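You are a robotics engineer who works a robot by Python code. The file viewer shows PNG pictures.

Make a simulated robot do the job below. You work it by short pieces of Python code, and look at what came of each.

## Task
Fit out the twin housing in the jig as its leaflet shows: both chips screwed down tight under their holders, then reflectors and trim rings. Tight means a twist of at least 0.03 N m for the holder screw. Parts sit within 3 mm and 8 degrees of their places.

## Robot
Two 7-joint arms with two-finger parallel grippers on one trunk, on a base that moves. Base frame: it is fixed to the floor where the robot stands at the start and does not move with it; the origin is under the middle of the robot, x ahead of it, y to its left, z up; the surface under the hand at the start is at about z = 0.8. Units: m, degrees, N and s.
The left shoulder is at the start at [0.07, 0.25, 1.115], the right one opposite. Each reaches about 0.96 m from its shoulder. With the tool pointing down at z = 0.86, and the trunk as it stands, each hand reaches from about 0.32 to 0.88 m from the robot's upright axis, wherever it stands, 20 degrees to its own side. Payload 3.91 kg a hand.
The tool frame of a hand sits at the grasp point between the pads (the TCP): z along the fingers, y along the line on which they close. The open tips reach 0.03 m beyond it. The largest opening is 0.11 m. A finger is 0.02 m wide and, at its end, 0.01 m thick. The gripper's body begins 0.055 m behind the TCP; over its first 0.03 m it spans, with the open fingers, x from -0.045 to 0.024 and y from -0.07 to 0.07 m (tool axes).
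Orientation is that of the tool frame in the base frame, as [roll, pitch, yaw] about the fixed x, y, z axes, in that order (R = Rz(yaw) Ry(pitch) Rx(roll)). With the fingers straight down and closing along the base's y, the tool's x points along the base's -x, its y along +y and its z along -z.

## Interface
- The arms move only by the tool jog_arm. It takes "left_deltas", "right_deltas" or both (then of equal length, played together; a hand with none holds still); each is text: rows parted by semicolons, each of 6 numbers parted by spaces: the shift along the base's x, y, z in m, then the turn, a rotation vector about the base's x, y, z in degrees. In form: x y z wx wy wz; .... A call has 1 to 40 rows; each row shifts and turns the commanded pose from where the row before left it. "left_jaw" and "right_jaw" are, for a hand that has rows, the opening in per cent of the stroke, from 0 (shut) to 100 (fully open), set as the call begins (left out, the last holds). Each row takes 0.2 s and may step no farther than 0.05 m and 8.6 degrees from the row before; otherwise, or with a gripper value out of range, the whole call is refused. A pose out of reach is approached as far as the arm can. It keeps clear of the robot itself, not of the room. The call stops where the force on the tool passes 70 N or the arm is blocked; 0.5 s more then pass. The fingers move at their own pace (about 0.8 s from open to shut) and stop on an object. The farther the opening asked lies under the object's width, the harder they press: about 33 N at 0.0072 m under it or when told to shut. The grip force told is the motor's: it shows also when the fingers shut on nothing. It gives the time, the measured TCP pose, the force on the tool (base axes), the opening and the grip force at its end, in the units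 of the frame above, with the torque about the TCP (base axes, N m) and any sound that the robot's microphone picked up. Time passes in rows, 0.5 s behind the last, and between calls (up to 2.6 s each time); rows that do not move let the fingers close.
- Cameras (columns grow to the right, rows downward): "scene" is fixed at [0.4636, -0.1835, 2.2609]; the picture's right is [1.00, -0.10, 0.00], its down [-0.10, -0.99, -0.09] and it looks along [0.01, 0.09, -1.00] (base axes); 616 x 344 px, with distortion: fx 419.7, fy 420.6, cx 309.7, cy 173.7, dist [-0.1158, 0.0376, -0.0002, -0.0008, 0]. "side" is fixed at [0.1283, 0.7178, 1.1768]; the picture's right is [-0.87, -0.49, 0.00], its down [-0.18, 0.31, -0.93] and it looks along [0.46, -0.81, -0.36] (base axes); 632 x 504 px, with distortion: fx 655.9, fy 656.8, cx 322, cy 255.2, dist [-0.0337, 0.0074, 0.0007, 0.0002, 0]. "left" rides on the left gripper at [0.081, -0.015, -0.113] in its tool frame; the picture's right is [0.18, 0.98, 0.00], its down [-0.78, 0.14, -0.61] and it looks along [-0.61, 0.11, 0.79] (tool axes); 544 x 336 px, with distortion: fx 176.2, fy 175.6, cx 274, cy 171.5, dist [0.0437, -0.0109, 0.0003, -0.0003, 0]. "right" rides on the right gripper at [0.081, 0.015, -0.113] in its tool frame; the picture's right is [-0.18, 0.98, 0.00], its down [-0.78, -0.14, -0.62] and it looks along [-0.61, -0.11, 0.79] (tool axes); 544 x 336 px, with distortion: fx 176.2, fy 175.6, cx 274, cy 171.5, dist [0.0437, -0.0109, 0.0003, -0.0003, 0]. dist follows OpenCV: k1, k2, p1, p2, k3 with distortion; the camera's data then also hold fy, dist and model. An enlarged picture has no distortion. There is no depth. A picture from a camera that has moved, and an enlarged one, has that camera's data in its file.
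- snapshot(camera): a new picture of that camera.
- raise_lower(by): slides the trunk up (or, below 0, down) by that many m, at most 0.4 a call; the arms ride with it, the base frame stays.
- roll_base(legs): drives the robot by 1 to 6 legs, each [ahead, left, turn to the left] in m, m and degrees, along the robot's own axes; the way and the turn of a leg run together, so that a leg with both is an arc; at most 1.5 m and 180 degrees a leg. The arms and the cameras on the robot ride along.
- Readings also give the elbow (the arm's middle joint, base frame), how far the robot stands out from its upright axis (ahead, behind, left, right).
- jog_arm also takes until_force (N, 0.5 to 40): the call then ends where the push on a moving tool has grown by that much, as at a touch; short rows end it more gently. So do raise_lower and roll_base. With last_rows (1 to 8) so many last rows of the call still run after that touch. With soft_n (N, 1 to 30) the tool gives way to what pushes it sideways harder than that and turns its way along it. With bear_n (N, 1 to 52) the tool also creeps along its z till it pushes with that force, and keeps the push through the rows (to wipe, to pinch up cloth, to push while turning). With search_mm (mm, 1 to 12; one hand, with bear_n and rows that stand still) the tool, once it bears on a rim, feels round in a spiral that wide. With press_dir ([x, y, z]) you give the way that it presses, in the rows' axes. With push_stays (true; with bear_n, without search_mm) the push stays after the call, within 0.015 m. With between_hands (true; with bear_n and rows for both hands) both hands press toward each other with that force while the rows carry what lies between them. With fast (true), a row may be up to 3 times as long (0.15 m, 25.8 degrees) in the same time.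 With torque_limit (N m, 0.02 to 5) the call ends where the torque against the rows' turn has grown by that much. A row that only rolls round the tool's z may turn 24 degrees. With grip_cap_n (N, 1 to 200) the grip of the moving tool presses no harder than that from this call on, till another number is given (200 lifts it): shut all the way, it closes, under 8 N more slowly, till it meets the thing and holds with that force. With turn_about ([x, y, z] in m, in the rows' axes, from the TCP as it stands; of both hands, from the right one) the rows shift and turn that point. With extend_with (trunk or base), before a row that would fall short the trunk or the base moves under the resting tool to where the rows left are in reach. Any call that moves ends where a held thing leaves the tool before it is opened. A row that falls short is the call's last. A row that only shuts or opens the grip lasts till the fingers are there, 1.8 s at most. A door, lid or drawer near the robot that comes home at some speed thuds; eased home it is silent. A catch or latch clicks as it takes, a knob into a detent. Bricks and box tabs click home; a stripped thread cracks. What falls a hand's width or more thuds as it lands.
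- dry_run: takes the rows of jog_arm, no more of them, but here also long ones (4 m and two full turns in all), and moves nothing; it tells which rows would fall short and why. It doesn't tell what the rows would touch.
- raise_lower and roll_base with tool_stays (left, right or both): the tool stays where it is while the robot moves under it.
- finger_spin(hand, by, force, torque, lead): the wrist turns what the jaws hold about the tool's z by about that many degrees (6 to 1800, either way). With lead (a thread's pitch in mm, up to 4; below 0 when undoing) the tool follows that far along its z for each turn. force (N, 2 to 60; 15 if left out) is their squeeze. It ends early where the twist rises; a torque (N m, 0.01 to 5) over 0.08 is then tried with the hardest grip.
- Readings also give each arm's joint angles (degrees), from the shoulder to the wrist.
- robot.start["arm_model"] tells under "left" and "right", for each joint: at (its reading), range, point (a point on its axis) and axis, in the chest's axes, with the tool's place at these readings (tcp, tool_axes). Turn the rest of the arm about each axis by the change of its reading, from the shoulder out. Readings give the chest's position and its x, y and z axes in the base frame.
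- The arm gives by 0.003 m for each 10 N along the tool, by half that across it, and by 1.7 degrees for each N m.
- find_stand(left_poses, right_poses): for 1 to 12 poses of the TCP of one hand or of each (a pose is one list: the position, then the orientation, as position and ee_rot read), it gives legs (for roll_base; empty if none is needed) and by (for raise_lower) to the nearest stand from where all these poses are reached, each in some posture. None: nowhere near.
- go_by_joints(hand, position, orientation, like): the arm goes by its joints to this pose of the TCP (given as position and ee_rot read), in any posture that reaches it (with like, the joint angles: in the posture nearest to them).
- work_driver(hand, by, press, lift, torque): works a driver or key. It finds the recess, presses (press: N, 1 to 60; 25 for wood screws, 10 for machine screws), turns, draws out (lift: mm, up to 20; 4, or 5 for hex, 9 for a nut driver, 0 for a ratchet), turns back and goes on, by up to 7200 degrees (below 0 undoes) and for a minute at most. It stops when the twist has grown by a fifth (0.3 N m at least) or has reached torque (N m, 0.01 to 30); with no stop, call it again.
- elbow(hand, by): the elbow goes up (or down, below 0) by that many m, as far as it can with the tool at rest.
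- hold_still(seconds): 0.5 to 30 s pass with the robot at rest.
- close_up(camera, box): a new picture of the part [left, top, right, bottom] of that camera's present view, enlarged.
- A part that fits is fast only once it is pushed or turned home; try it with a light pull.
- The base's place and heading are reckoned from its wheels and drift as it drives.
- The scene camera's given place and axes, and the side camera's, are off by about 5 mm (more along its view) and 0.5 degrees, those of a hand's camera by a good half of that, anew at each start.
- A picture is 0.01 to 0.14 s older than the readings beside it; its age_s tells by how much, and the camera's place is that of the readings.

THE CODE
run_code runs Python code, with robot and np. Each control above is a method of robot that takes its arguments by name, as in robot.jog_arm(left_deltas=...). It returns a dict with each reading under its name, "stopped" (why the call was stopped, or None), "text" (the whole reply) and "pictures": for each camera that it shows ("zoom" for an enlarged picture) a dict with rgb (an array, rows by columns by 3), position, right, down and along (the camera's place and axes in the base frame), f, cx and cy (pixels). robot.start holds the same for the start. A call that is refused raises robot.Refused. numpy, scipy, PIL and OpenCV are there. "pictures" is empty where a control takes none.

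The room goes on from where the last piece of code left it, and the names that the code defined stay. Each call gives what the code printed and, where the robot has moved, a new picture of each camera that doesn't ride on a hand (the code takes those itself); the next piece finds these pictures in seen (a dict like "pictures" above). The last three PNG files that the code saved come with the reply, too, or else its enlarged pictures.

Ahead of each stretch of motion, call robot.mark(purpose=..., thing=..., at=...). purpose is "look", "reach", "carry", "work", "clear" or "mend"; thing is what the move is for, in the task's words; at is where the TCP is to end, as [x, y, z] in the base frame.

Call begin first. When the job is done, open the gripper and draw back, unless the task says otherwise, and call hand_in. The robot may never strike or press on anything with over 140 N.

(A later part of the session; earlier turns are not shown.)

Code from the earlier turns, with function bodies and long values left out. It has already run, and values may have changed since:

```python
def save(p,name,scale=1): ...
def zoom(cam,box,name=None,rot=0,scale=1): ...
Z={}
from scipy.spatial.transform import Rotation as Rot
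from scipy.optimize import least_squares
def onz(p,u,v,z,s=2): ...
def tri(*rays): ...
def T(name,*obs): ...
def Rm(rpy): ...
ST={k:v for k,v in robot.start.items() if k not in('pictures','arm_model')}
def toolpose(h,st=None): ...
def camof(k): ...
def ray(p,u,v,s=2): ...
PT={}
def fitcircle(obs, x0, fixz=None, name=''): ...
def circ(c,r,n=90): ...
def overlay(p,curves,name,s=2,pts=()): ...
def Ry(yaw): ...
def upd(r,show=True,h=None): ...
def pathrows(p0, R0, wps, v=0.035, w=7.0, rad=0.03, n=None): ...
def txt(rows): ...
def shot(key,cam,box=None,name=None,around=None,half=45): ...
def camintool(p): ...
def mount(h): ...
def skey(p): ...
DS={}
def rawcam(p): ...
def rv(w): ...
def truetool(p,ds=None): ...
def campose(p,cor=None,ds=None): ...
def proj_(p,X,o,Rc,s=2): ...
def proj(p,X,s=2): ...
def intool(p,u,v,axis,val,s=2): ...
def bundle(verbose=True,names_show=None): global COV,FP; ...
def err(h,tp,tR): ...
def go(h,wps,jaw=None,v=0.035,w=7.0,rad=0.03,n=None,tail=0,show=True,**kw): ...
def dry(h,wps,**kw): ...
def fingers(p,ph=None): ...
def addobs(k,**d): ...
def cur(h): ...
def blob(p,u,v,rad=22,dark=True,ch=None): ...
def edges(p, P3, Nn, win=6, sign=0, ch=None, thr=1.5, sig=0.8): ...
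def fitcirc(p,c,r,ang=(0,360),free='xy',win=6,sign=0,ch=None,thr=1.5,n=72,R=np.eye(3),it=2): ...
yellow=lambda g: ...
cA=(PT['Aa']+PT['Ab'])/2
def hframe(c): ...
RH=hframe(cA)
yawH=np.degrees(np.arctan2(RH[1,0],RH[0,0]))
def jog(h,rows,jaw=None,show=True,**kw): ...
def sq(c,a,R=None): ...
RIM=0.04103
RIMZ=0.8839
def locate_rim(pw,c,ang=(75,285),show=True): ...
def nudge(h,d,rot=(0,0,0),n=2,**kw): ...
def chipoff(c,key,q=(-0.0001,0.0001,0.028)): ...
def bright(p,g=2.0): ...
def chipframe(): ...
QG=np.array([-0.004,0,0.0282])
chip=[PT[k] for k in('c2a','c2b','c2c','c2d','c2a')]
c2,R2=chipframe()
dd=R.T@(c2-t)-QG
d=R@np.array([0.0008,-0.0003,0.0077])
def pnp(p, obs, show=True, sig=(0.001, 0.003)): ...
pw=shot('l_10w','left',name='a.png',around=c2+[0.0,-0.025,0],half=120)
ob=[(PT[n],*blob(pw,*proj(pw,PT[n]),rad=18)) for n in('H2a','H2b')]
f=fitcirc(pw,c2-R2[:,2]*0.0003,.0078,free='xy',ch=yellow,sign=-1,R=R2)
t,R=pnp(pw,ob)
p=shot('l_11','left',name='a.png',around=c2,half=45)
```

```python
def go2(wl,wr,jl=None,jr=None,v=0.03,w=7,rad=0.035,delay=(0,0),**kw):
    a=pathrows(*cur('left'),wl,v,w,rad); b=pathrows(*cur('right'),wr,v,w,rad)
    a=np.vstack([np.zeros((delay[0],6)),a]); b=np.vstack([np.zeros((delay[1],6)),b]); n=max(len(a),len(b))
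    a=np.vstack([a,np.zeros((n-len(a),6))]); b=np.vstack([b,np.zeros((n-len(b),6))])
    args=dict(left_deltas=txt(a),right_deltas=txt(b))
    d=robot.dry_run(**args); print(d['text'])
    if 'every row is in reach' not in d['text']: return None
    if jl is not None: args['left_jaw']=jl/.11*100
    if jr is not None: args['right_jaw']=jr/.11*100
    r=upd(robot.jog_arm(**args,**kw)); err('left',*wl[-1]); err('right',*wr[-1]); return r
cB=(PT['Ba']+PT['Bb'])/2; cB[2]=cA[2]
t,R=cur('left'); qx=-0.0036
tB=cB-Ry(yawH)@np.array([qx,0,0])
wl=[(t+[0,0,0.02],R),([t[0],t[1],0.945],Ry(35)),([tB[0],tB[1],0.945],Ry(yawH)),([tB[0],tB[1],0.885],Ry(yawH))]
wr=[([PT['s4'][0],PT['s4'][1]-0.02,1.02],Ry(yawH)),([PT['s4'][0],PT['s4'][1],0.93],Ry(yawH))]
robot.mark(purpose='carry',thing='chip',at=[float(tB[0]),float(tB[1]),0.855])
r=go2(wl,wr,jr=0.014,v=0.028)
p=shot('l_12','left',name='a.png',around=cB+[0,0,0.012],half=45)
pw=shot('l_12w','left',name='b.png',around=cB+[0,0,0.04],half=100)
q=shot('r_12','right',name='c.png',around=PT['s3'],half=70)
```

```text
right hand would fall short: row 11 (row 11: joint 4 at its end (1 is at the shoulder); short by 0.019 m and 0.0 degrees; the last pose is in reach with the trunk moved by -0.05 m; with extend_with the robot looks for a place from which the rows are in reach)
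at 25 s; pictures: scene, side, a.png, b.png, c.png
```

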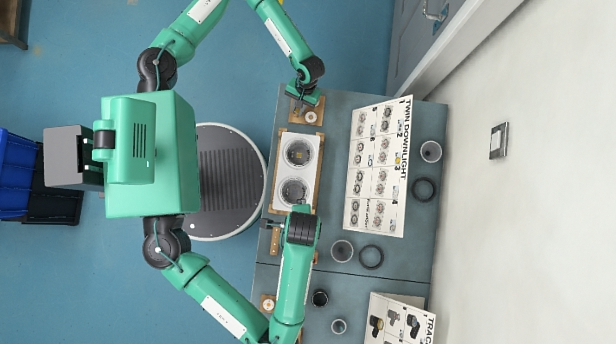

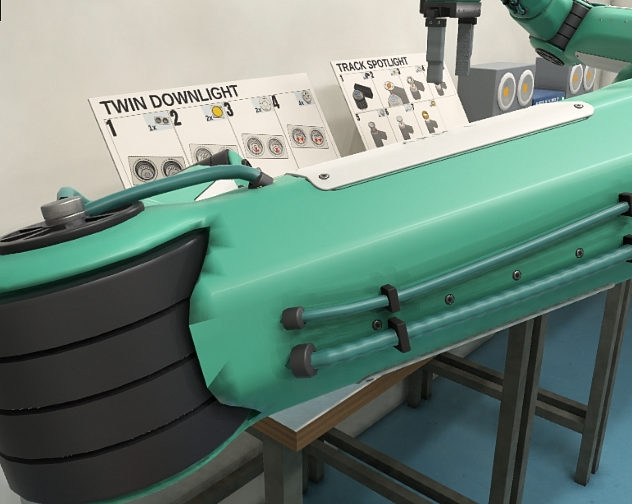

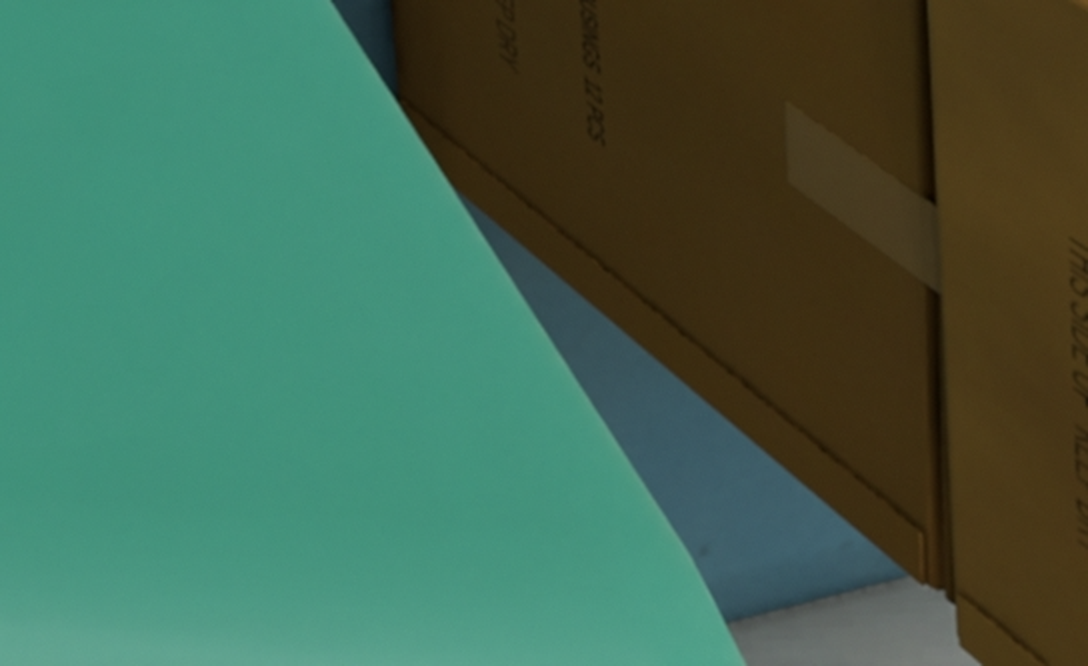

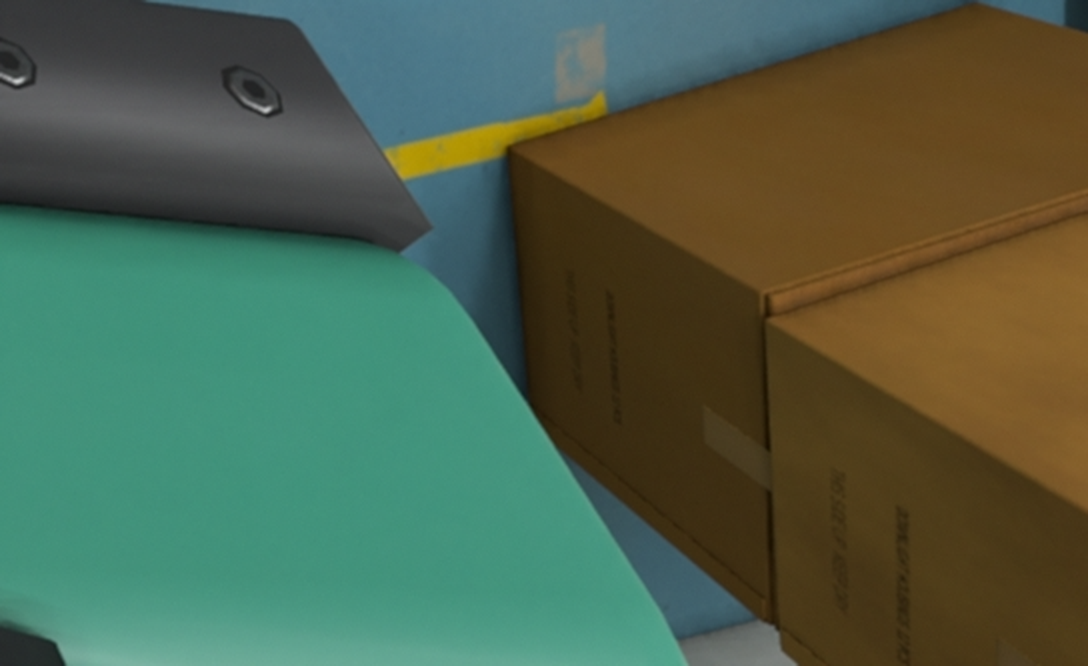

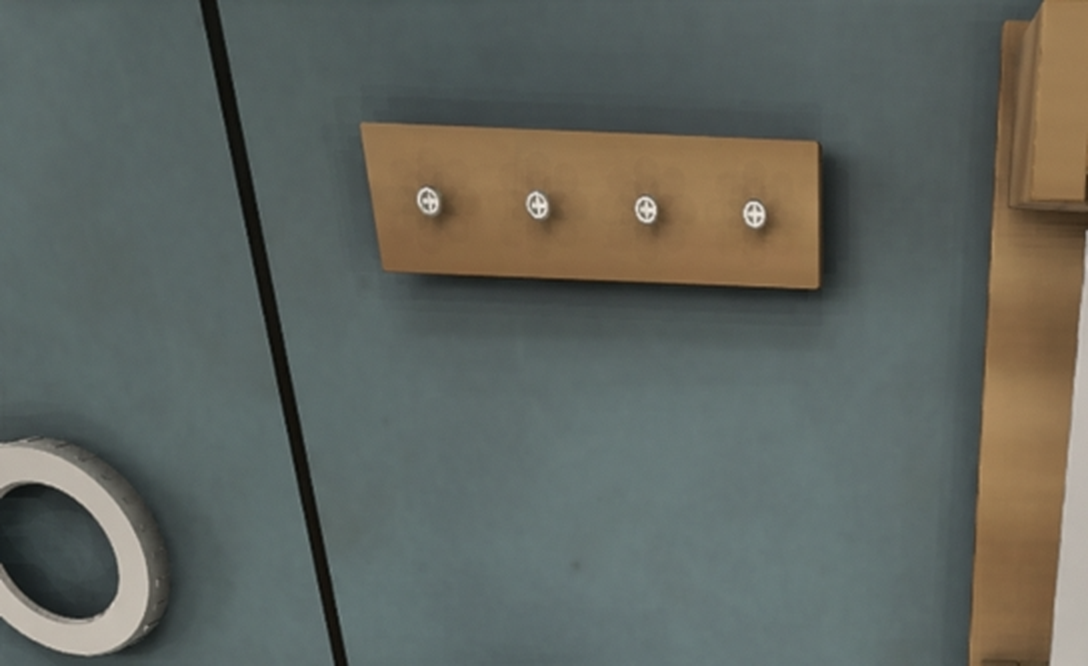

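```python
def P6(p,yaw): return [float(p[0]),float(p[1]),float(p[2])]+[float(x) for x in Rot.from_matrix(Ry(yaw)).as_euler('xyz',degrees=True)]
rp=[P6([*PT['s4'][:2],0.85],yawH),P6([*PT['s1'][:2],0.85],yawH),P6([*PT['s4'][:2],0.93],yawH),P6([*PT['s2'][:2],0.93],yawH),P6([*PT['s1'][:2],0.93],yawH),P6([*cA[:2],0.86],yawH),P6([*cB[:2],0.86],yawH),P6([*cB[:2],1.06],yawH),P6([0.466,-0.335,1.07],yawH)]
print(robot.find_stand(right_poses=rp,left_poses=[P6([*cB[:2],0.855],yawH),P6([0.52,0.2,0.84],yawH)])['text'])
am=robot.start['arm_model']['right']; P=np.array(am['point'])
print('upper',np.linalg.norm(P[3]-P[1]),'fore',np.linalg.norm(P[5]-P[3]),'wrist-tcp',np.linalg.norm(P[5]-am['tcp']))
def fk(h,q,chest):
    am=robot.start['arm_model'][h]; P=[np.array(p) for p in am['point']]+[np.array(am['tcp'])]; A=[np.array(a)/np.linalg.norm(a) for a in am['axis']]; R=np.array(am['tool_axes']).T
    for i in range(7):
        M=rv(A[i]*np.radians(q[i]-am['at'][i]))
        for j in range(i+1,8): P[j]=P[i]+M@(P[j]-P[i])
        for j in range(i+1,7): A[j]=M@A[j]
        R=M@R
    return np.array(P)+chest,R
q=list(am['at']); q[3]=144; P,_=fk('right',q,0); print('min dist',np.linalg.norm(P[5]-P[1]))
q[3]=2; P,_=fk('right',q,0); print('max dist',np.linalg.norm(P[5]-P[1]))
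print(ST['chest position'])
```

```text
legs: []
by: 0.1
upper 0.4005303608966491 fore 0.37052779922699464 wrist-tcp 0.19000444731637203
min dist 0.2774131919857546
max dist 0.7706013070667428
[0.0041, 0.0008, 1.1165]
at 25 s; pictures: scene, side
```

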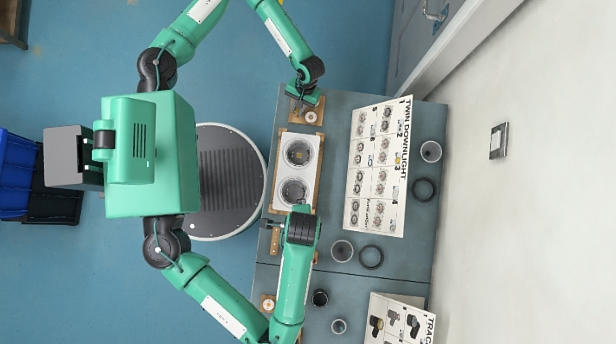

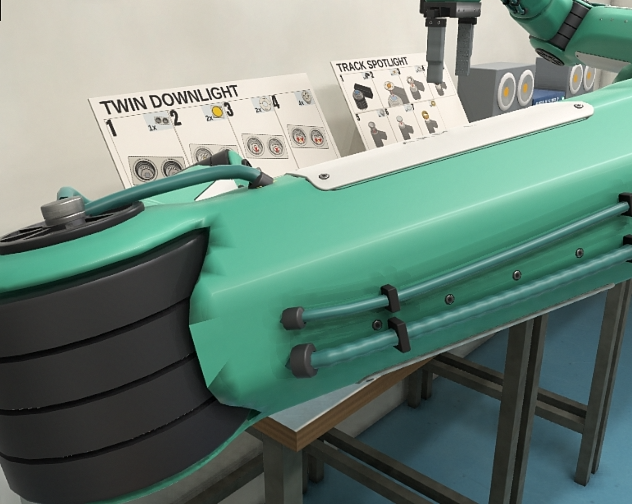

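```python
robot.mark(purpose='carry',thing='chip',at=[float(tB[0]),float(tB[1]),0.855])
r=upd(robot.raise_lower(by=0.13))
t,R=cur('left')
wl=[([t[0]-0.005,t[1]-0.08,0.96],Ry(30)),([tB[0],tB[1],0.95],Ry(yawH)),([tB[0],tB[1],0.885],Ry(yawH))]
wr=[([0.38,-0.315,1.03],Ry(yawH)),([PT['s4'][0],PT['s4'][1],0.92],Ry(yawH))]
r=go2(wl,wr,jr=0.014,v=0.03)
if r:
    p=shot('l_12','left',name='a.png',around=cB+[0,0,0.012],half=45)
    pw=shot('l_12w','left',name='b.png',around=cB+[0,0,0.04],half=100)
    q=shot('r_12','right',name='c.png',around=PT['s3'],half=70)
```

```text
left [0.4664, 0.1764, 0.9663] [179.5, -27.0, -121.9] F [-0.1, -0.3, 0.2] M [0.0, 0.0, -0.01] w 0.0185 g 10.2
right [0.4503, -0.2226, 1.2342] [180.0, -0.1, -179.9] F [-0.2, 0.1, -0.4] M [0.02, 0.0, -0.02] w 0.1099 g 0.2
t 26.9 stopped: None
every row is in reach
left [0.4229, -0.1161, 0.8852] [-179.7, 0.3, 167.6] F [0.0, 0.2, -0.3] M [0.0, -0.02, 0.03] w 0.0185 g 9.8
right [0.3346, -0.3076, 0.9244] [-180.0, -0.2, 167.9] F [0.7, -0.1, -0.6] M [0.01, -0.02, -0.01] w 0.0139 g 0.0
t 31.4 stopped: None
  >> ["left joints allow a turn about the tool's z of: [80.0, -290.0]", "right joints allow a turn about the tool's z of: [270.0, -70.0]"]
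true [ 0.4221 -0.1164  0.884 ] err mm [ 0.03 -0.14 -1.02] deg [-0.35 -0.27 -0.23]
true [ 0.3356 -0.3076  0.9233] err mm [-2.21  1.12  3.25] deg [0.06 0.12 0.07]
at 31 s; pictures: scene, side, a.png, b.png, c.png
```

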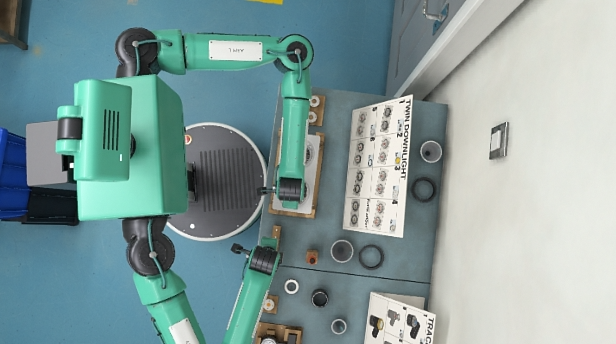

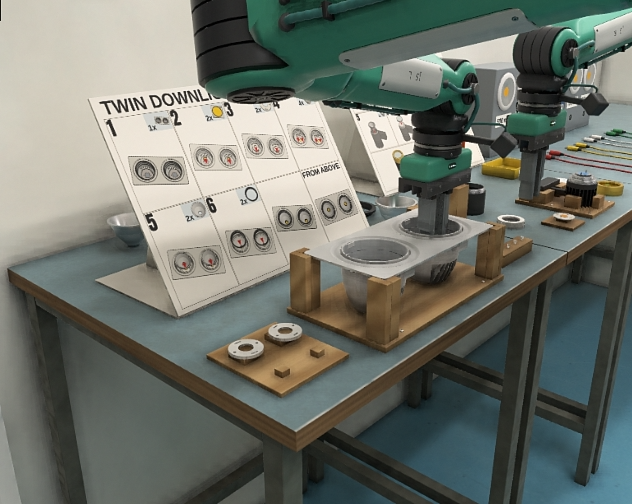

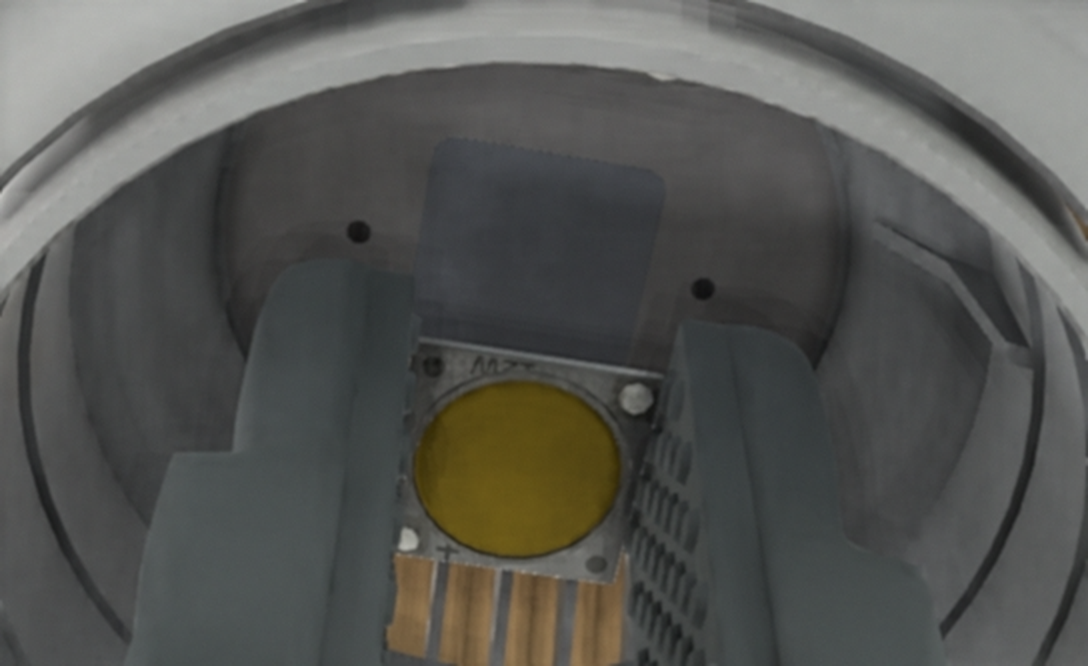

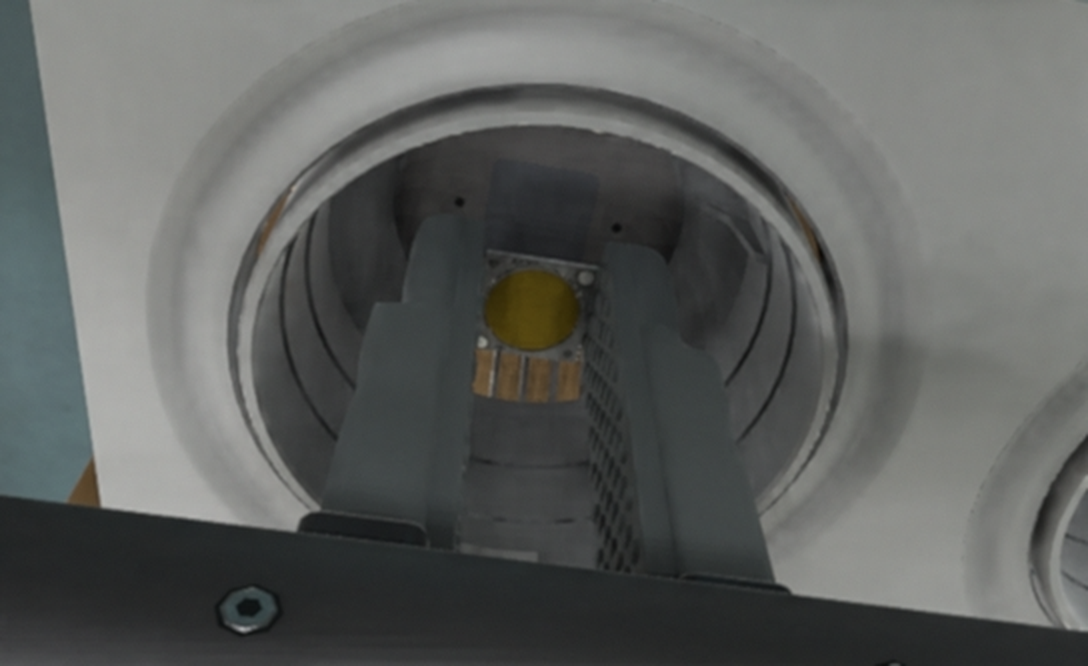

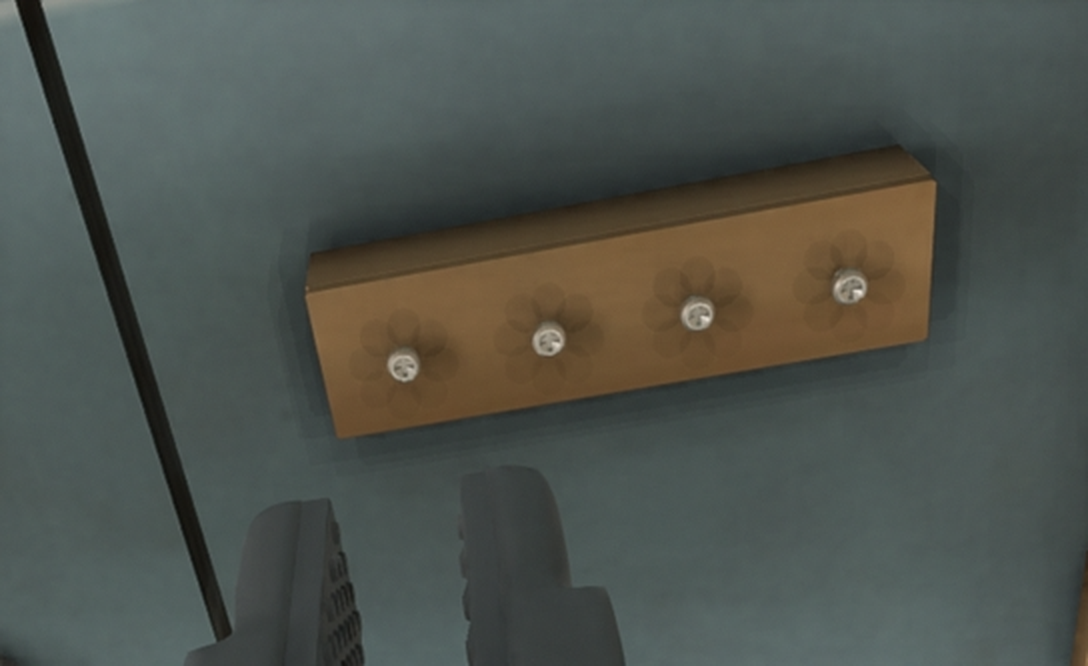

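```python
p=Z['l_12']; pw=Z['l_12w']
t,R=locate_rim(pw,cB,ang=(60,300))
ha=onz(p,*blob(p,703,289),cB[2]); hb=onz(p,*blob(p,358,232),cB[2]); print(ha,hb,np.linalg.norm(ha-hb),'mid-cB',(ha+hb)/2-cB,'yaw',np.degrees(np.arctan2(-(ha-hb)[0],(ha-hb)[1])))
for key in('l_4','l_12'):
    pp=Z[key]; tt,RR=truetool(pp); q0=np.array([0 if key=='l_4' else -0.0036,0,0.0277])
    for pitch in(-8,-4,0,4,8):
        Rp=RR@rv([0,np.radians(pitch),0])
        f=fitcirc(pp,tt+RR@q0,.0078,free='xyr',ch=yellow,sign=-1,R=Rp,thr=.8); print(key,pitch,RR.T@(f[0]-tt),f[1:])
for uv in ((420,342),(662,377),(613,581)): print('corner',intool(p,*uv,2,0.028))
```

```text
rim shift [0.18 0.59 0.46] (0.3221918518598036, 69)
[ 0.4289 -0.1021  0.8248] [ 0.4225 -0.1324  0.8248] 0.03098831593660554 mid-cB [ 0.0002 -0.0002  0.    ] yaw -12.034121248992966
l_4 -8 [-0.0002  0.0001  0.0277] (np.float64(0.007575236803289691), 2.245415177551812, 72)
l_4 -4 [-0.0002  0.0001  0.0277] (np.float64(0.007700806132241585), 1.2575045275130554, 72)
l_4 0 [-0.0003  0.0001  0.0277] (np.float64(0.007845342411494101), 0.1257329224772536, 72)
l_4 4 [-0.0003  0.0001  0.0277] (np.float64(0.007995212926358727), 1.4909645258485824, 72)
l_4 8 [-0.0001  0.      0.0277] (np.float64(0.008091047473277315), 2.7110476291069148, 64)
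l_12 -8 [-0.004   0.      0.0277] (np.float64(0.007534994400282566), 2.5726554610899717, 72)
l_12 -4 [-0.004   0.      0.0277] (np.float64(0.007670201648724896), 1.4662565941435828, 72)
l_12 0 [-0.004   0.      0.0277] (np.float64(0.007831637090028036), 0.4583716688232121, 72)
l_12 4 [-0.0041  0.      0.0277] (np.float64(0.007982150080184845), 1.3766475920800614, 72)
l_12 8 [-0.0038  0.      0.0277] (np.float64(0.008021469064232992), 2.0592098511140424, 58)
corner [ 0.0054 -0.009   0.028 ]
corner [0.0058 0.0092 0.028 ]
corner [-0.0129  0.0094  0.028 ]
at 31 s; pictures: none, as the robot has not moved
```

```python
q2=np.array([-0.0039,0,0.028])
t,R=truetool(pw); o=t+R@q2-cB; print(o)
yaw=np.degrees(np.arctan2(-R[0,1],R[1,1])); print(yaw-yawH)
d=-o+[0,0,0.0042]
jog('left',[list(d*f)+[0,0,0] for f in(.2,.35,.3,.15)])
o=chipoff(cB,'l_13w',q2)
```

```text
[ 0.0013 -0.0011  0.0324]
-0.23892944808523353
left [0.4224, -0.1153, 0.8593] [-179.7, 0.3, 167.6] F [-0.2, -0.8, 0.5] M [-0.02, -0.01, -0.02] w 0.0185 g 9.4
t 32.6 stopped: None
  >> ["left joints allow a turn about the tool's z of: [80.0, -300.0]"]
rim shift [ 0.81 -0.13  0.31] (0.6689768103874335, 57)
tool [ 0.4213 -0.1153  0.8567] part-seat mm [-0.44  0.63  3.97] yaw-yawH -0.34
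at 33 s; pictures: scene, side, 147_zoom.png
```

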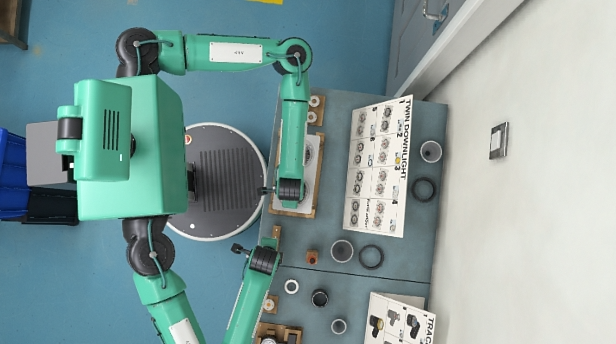

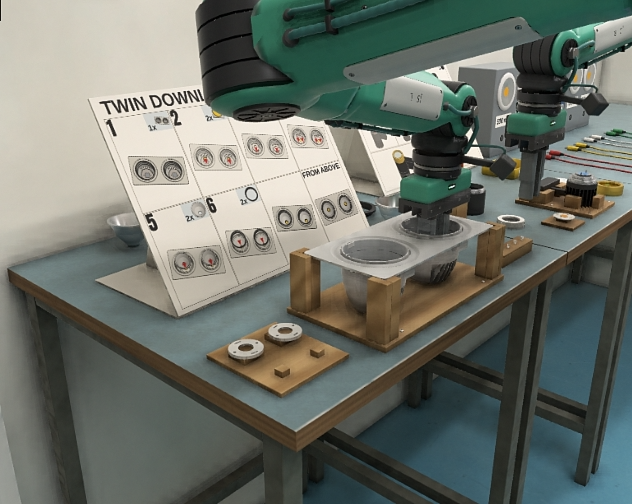

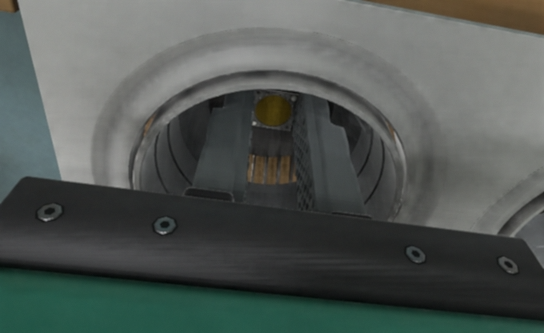

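```python
p=shot('l_13','left',around=cB,half=45)
overlay(bright(p,2.5),[sq(cB,0.01025),circ([cB[0],cB[1],RIMZ],RIM)],'a.png')
pw=shot('l_13v','left',around=cB+[0,0,0.05],half=90)
overlay(bright(pw,1.6),[circ([cB[0],cB[1],RIMZ],RIM)],'b.png')
print(fitcirc(pw,[cB[0],cB[1],RIMZ],RIM,ang=(75,285),free='xyz',sign=1,win=3),cB)
```

```text
(array([ 0.4258, -0.1171,  0.8833]), 0.04103, 0.43265469473458795, 59) [ 0.4255 -0.117   0.8248]
at 33 s; pictures: a.png, b.png
```

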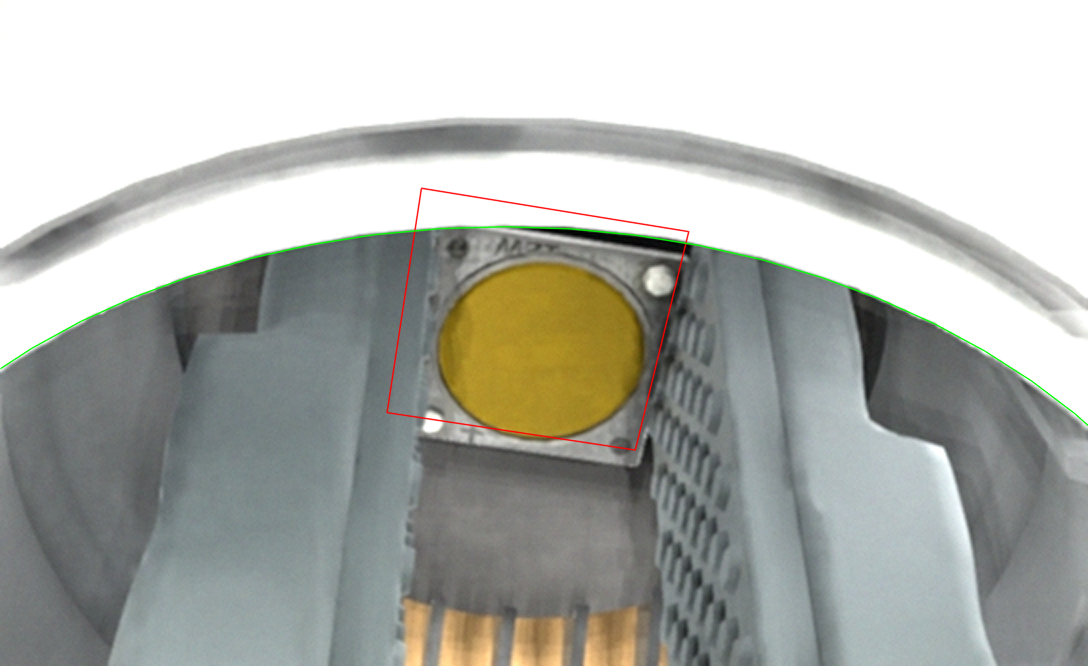

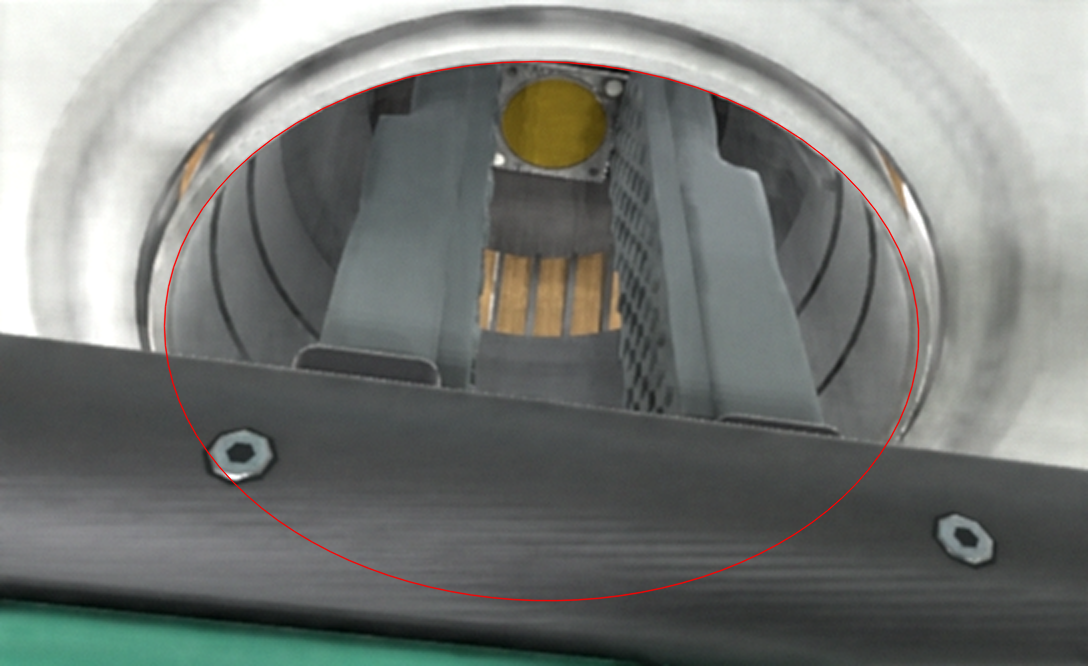

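```python
d1=RH@np.array([0.00055,-0.00055,-0.0008])
jog('left',[list(d1)+[0,0,0.3]]+[[0,0,-0.0005,0,0,0]]*3,until_force=2.5)
o=chipoff(cB,'l_14w',q2)
p=shot('l_14','left',around=cB,half=45)
overlay(bright(p,2.5),[sq(cB+[0,0,.0025],0.0095),circ([cB[0],cB[1],RIMZ],RIM)],'a.png')
```

```text
left [0.4221, -0.115, 0.8577] [-179.8, 0.3, 168.2] F [-0.4, 0.0, -0.3] M [0.04, 0.01, -0.01] w 0.0185 g 9.9
t 34.2 stopped: stopped in row 4 (left hand): the force on the tool changed by as much as was asked; the commanded pose now lies on the row's line, as far along as the tool got
  >> ["left joints allow a turn about the tool's z of: [80.0, -300.0]", "stopped in row 4 (left hand): the force on the tool changed by as much as was asked; the commanded pose now lies on the row's line, as far along as the tool got"]
rim shift [-0.07 -0.91  0.51] (0.49270257682829494, 54)
tool [ 0.421  -0.1153  0.855 ] part-seat mm [-0.78  0.72  2.27] yaw-yawH 0.27
at 34 s; pictures: scene, side, a.png
```

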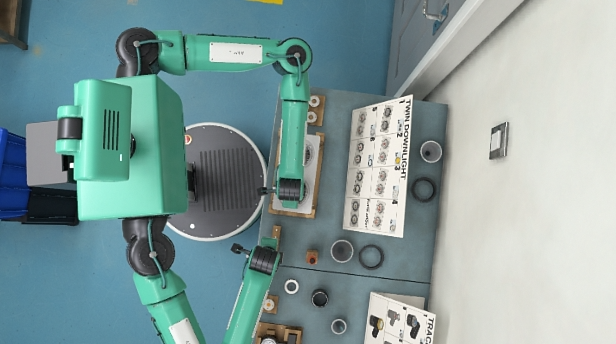

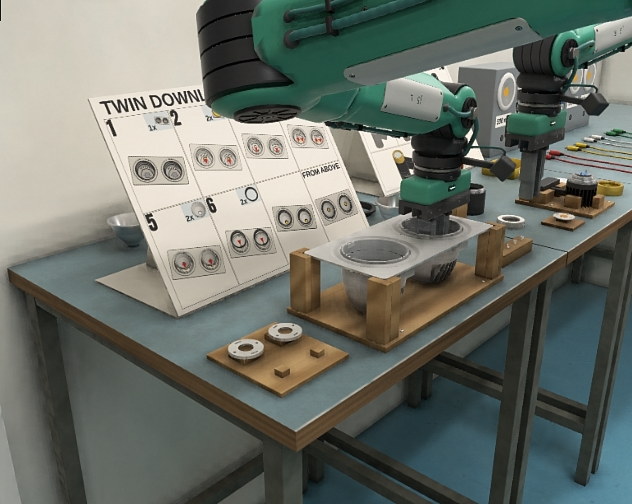

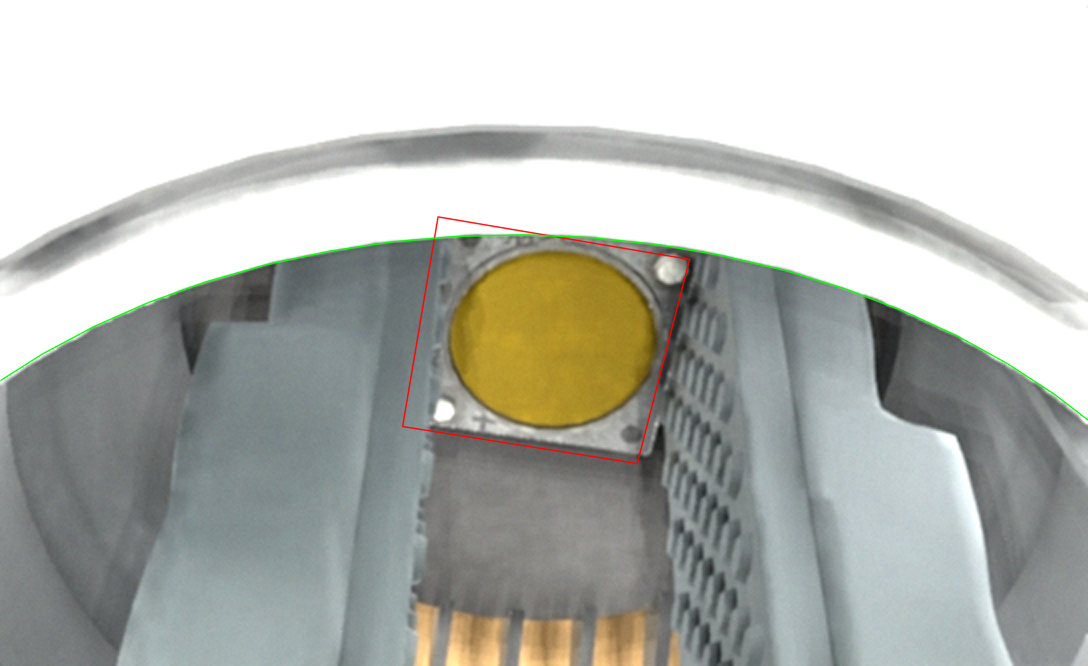

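```python
d1=RH@np.array([0.0008,-0.0008,0.0002])
jog('left',[list(d1)+[0,0,0]])
o=chipoff(cB,'l_15w',q2)
p=shot('l_15','left',around=cB,half=45)
overlay(bright(p,2.5),[sq(cB+[0,0,.0025],0.0095),circ([cB[0],cB[1],RIMZ],RIM)],'a.png')
```

```text
left [0.4237, -0.1172, 0.8582] [-179.8, 0.3, 168.3] F [0.0, -0.3, 0.0] M [0.01, 0.0, 0.0] w 0.0185 g 10.3
t 34.7 stopped: None
  >> ["left joints allow a turn about the tool's z of: [80.0, -300.0]"]
rim shift [ 0.47  0.79 -1.83] (0.9409642659729929, 59)
tool [ 0.4224 -0.1171  0.8541] part-seat mm [ 1.04 -0.83  1.39] yaw-yawH 0.15
at 35 s; pictures: scene, side, a.png
```

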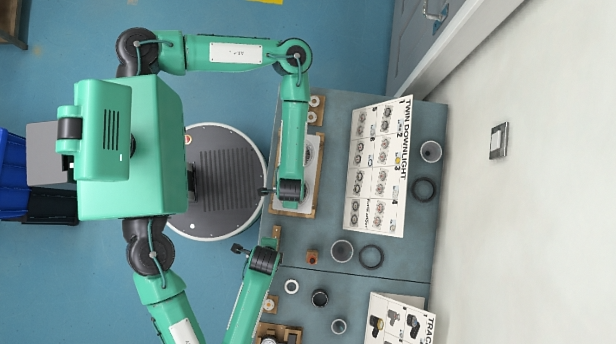

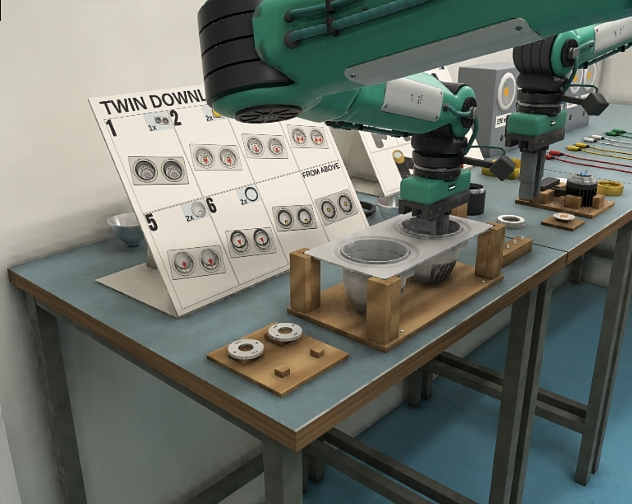

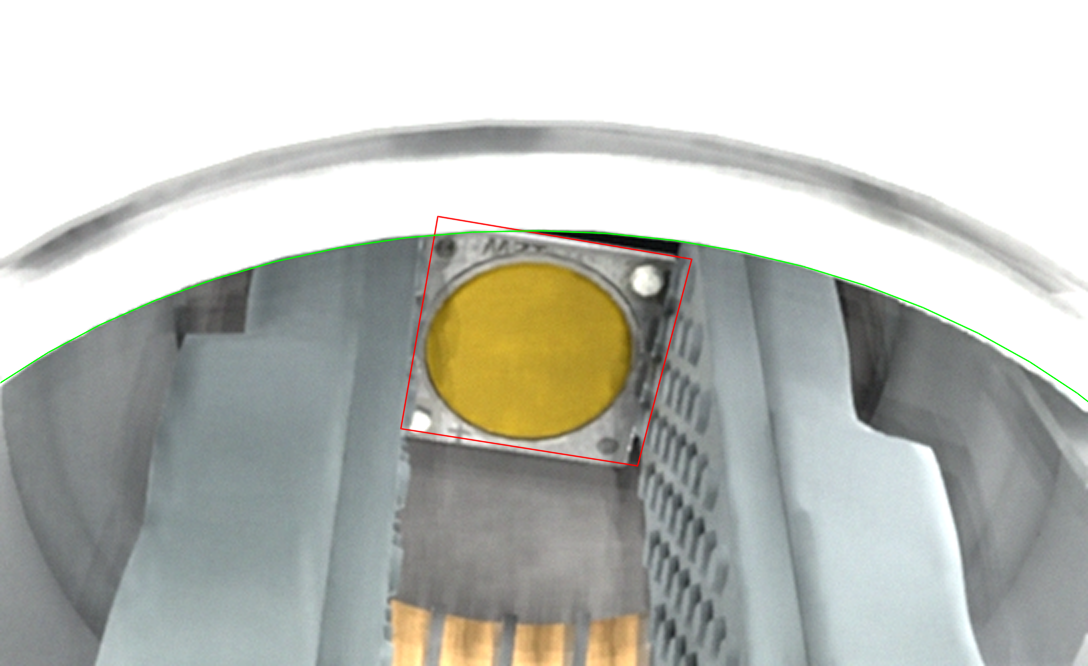

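```python
d1=RH@np.array([-0.0002,0.0007,0.0])
jog('left',[list(d1)+[0,0,0]])
def locate_rim(pw,c,ang=(100,260),show=True,free='xyz',zfix=None):
    cc=np.array([c[0],c[1],RIMZ]); k=rawcam(pw) and pw['_k']
    if zfix is not None:
        DS[k]=DS.get(k,np.zeros(6))+np.array([0,0,zfix-truetool(pw)[0][2],0,0,0]); free='xy'
    f=fitcirc(pw,cc,RIM,ang=ang,free=free,sign=1,win=6,it=3)
    d=cc-f[0]; DS[k]=DS.get(k,np.zeros(6))+np.concatenate([d,[0,0,0]])
    if show: print('rim shift',np.round(d*1000,2),f[2:])
    return truetool(pw)
pw=shot('l_16w','left',around=cB+[0,0,0.04],half=75); t,R=locate_rim(pw,cB,ang=(120,240),zfix=0.8554)
print(RH.T@(t+R@q2-cB)*1000)
p=shot('l_16','left',around=cB,half=45)
overlay(bright(p,2.5),[sq(cB+[0,0,.0025],0.0095),circ([cB[0],cB[1],RIMZ],RIM)],'a.png')
```

```text
left [0.4219, -0.1159, 0.8585] [-179.7, 0.3, 168.2] F [0.8, 0.7, 0.5] M [-0.02, -0.04, 0.0] w 0.0185 g 9.9
t 35.4 stopped: None
  >> ["left joints allow a turn about the tool's z of: [80.0, -300.0]"]
rim shift [-0.14  1.54  0.  ] (0.6161014840793473, 66)
[-0.6511  0.0437  2.6381]
at 35 s; pictures: scene, side, a.png
```

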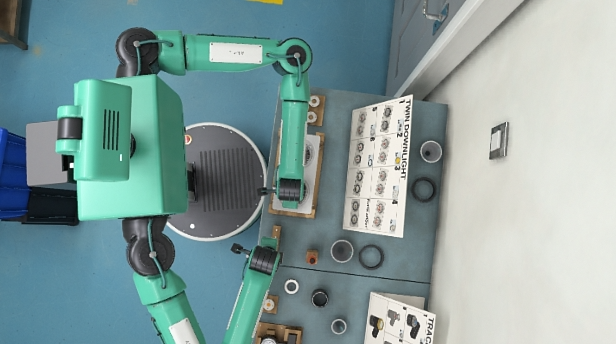

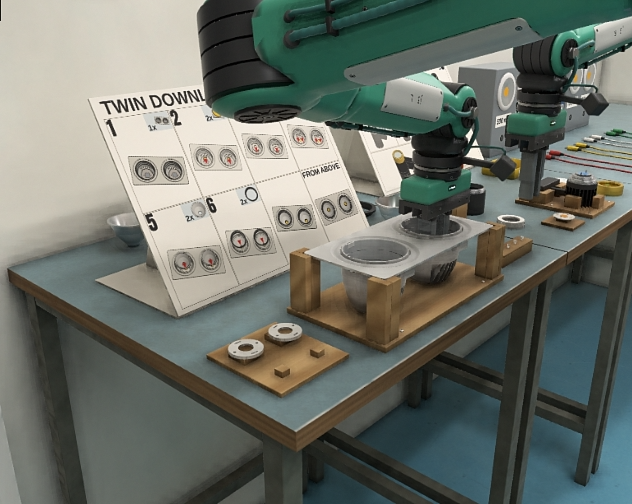

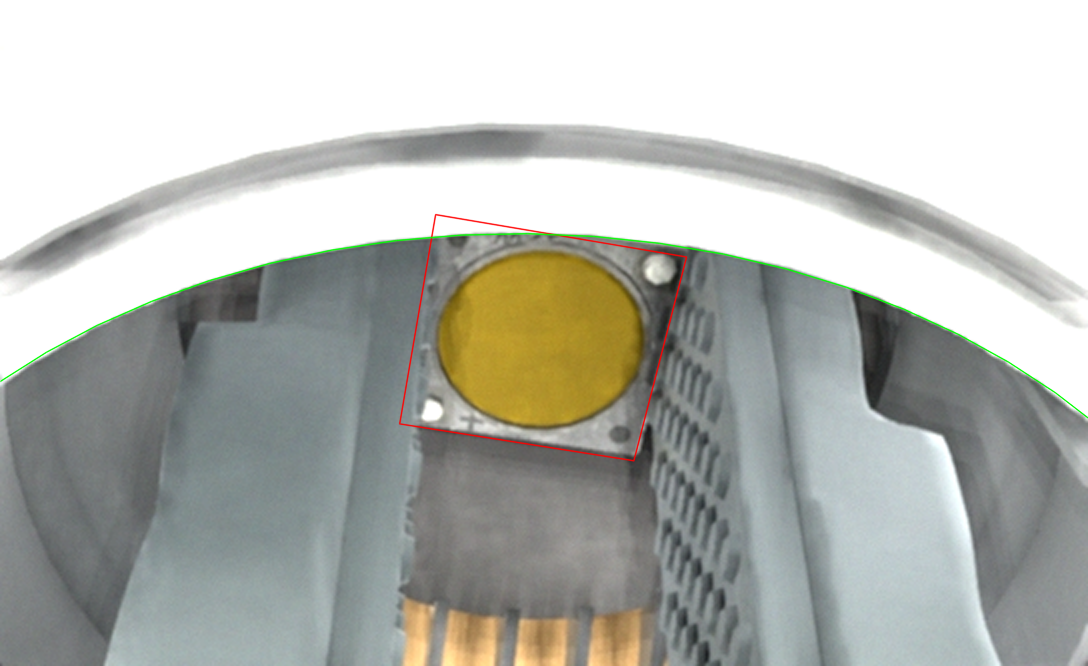

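```python
r=upd(robot.hold_still(seconds=1.0),h='left'); print(r['text'])
pw=shot('l_17w','left',around=cB+[0,0,0.04],half=75); t,R=locate_rim(pw,cB,ang=(120,240),zfix=0.8554)
print(RH.T@(t+R@q2-cB)*1000)
p=shot('l_17','left',around=cB,half=45)
overlay(bright(p,2.5),[sq(cB+[0,0,.0025],0.0095),circ([cB[0],cB[1],RIMZ],RIM)],'a.png')
```

```text
left [0.422, -0.1161, 0.8586] [-179.7, 0.3, 168.2] F [0.8, -0.1, -0.4] M [-0.02, 0.02, 0.02] w 0.0185 g 9.5
t 36.4 stopped: None
time_s: 36.4
left_position: [0.422, -0.1161, 0.8586]
left_ee_rot: [-179.7, 0.3, 168.2]
left_force: [0.8, -0.1, -0.4]
left_mean force: [-0.19, -0.07, 0.03]
left_moment: [-0.02, 0.02, 0.02]
left_grip_width: 0.0185
left_grasp_force: 9.5
left_joint angles: [74.5, 2.0, -104.9, 96.8, -108.1, 76.9, -92.9]
left_elbow: [0.4537, 0.2445, 1.1363]
right_position: [0.3346, -0.3077, 0.9244]
right_ee_rot: [-180.0, -0.2, 167.9]
right_force: [0.2, 0.4, 0.2]
right_mean force: [-0.28, -0.11, 0.18]
right_moment: [0.0, -0.01, -0.01]
right_grip_width: 0.0139
right_grasp_force: 0.0
right_joint angles: [63.7, 75.5, -91.1, 140.5, -115.1, 78.6, -100.3]
right_elbow: [0.1752, -0.6305, 1.1948]
trunk travel left (down, up): [-0.685, 0.255]
robot x, y, heading: [0.0003, -0.0052, 0.0]
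stands out: [0.528, 0.29, 0.313, 0.703]
chest position: [0.0038, -0.0022, 1.2497]
chest axes: [[1.0, 0.0, -0.0031], [0.0, 1.0, 0.0018], [0.0031, -0.0018, 1.0]]
rim shift [0.12 1.24 0.  ] (0.6200524149099201, 68)
[-0.1881 -0.2768  2.6387]
at 36 s; pictures: scene, side, a.png
```

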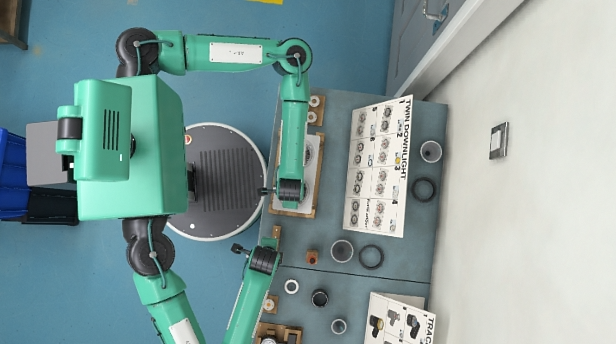

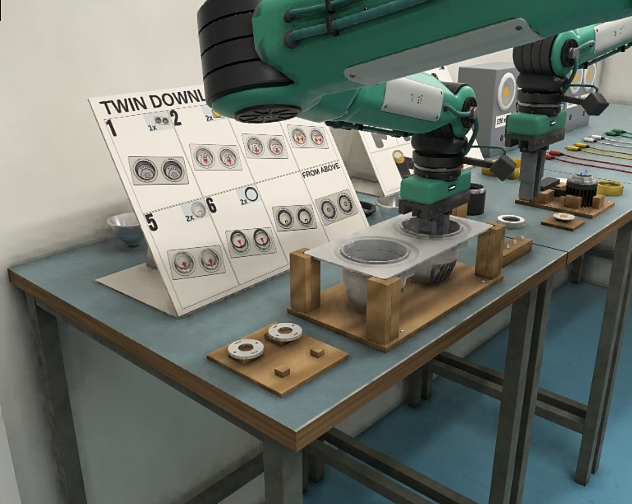

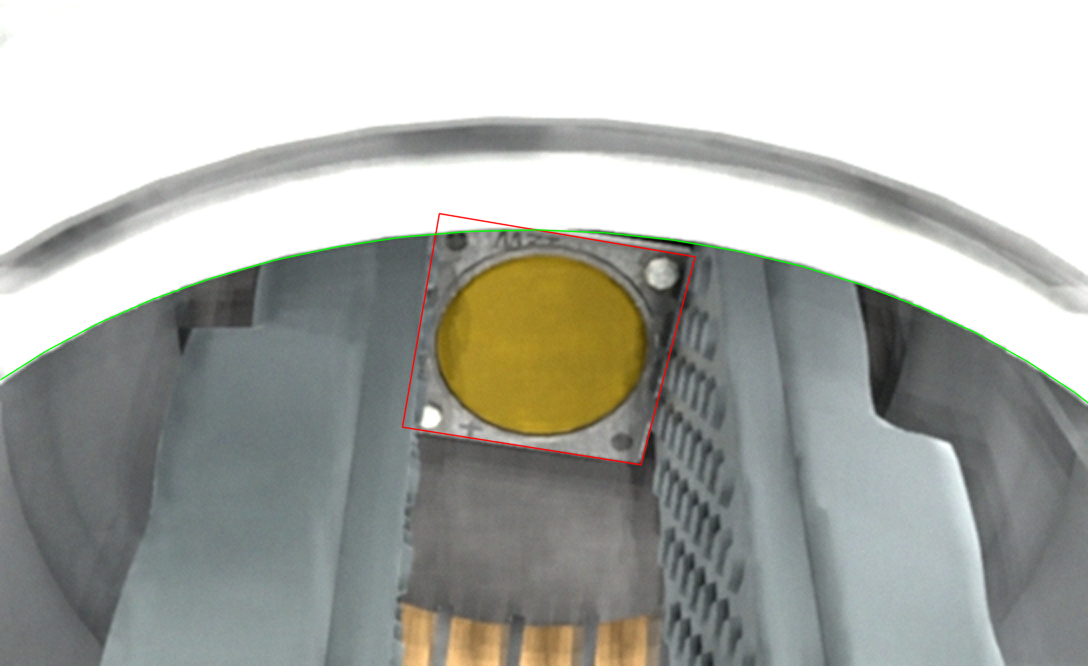

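```python
robot.mark(purpose='clear',thing='chip',at=[float(tB[0]),float(tB[1]),0.895])
rows=[[0,0,0,0,0,0]]*3+[[0,0,z,0,0,0] for z in(0.003,0.009,0.013,0.01,0.005)]
jog('left',rows,jaw=0.028)
p=shot('l_18','left',around=cB,half=45)
pw=shot('l_18w','left',around=cB+[0,0,0.04],half=100); locate_rim(pw,cB,ang=(60,300))
overlay(bright(p),[sq(cB,0.01025),sq(cB+[0,0,.0015],0.0095)],'a.png',pts=[PT['Ba'],PT['Bb']])
f=fitcirc(p,cB+[0,0,.0017],.0078,free='xyr',ch=yellow,sign=-1)
ha=onz(p,*blob(p,*proj(p,PT['Ba'])),cB[2]); hb=onz(p,*blob(p,*proj(p,PT['Bb'])),cB[2]); print(f,RH.T@(f[0]-(ha+hb)/2)*1000,(ha+hb)/2-cB)
overlay(bright(pw,1.5),[circ([*cB[:2],RIMZ],RIM)],'b.png')
```

```text
left [0.4223, -0.1162, 0.8968] [-179.8, 0.3, 168.2] F [-0.2, 0.7, 0.0] M [0.04, -0.02, 0.0] w 0.0283 g 0.0
t 38.5 stopped: None
  >> ["left joints allow a turn about the tool's z of: [80.0, -280.0]"]
rim shift [ 0.36 -1.5  -0.75] (0.3188587521261323, 65)
(array([ 0.4247, -0.117 ,  0.8265]), np.float64(0.007787395501460356), 0.14162967553527028, 72) [-0.9482 -0.1647  1.7   ] [ 0.0001 -0.0001  0.    ]
at 39 s; pictures: scene, side, a.png, b.png
```

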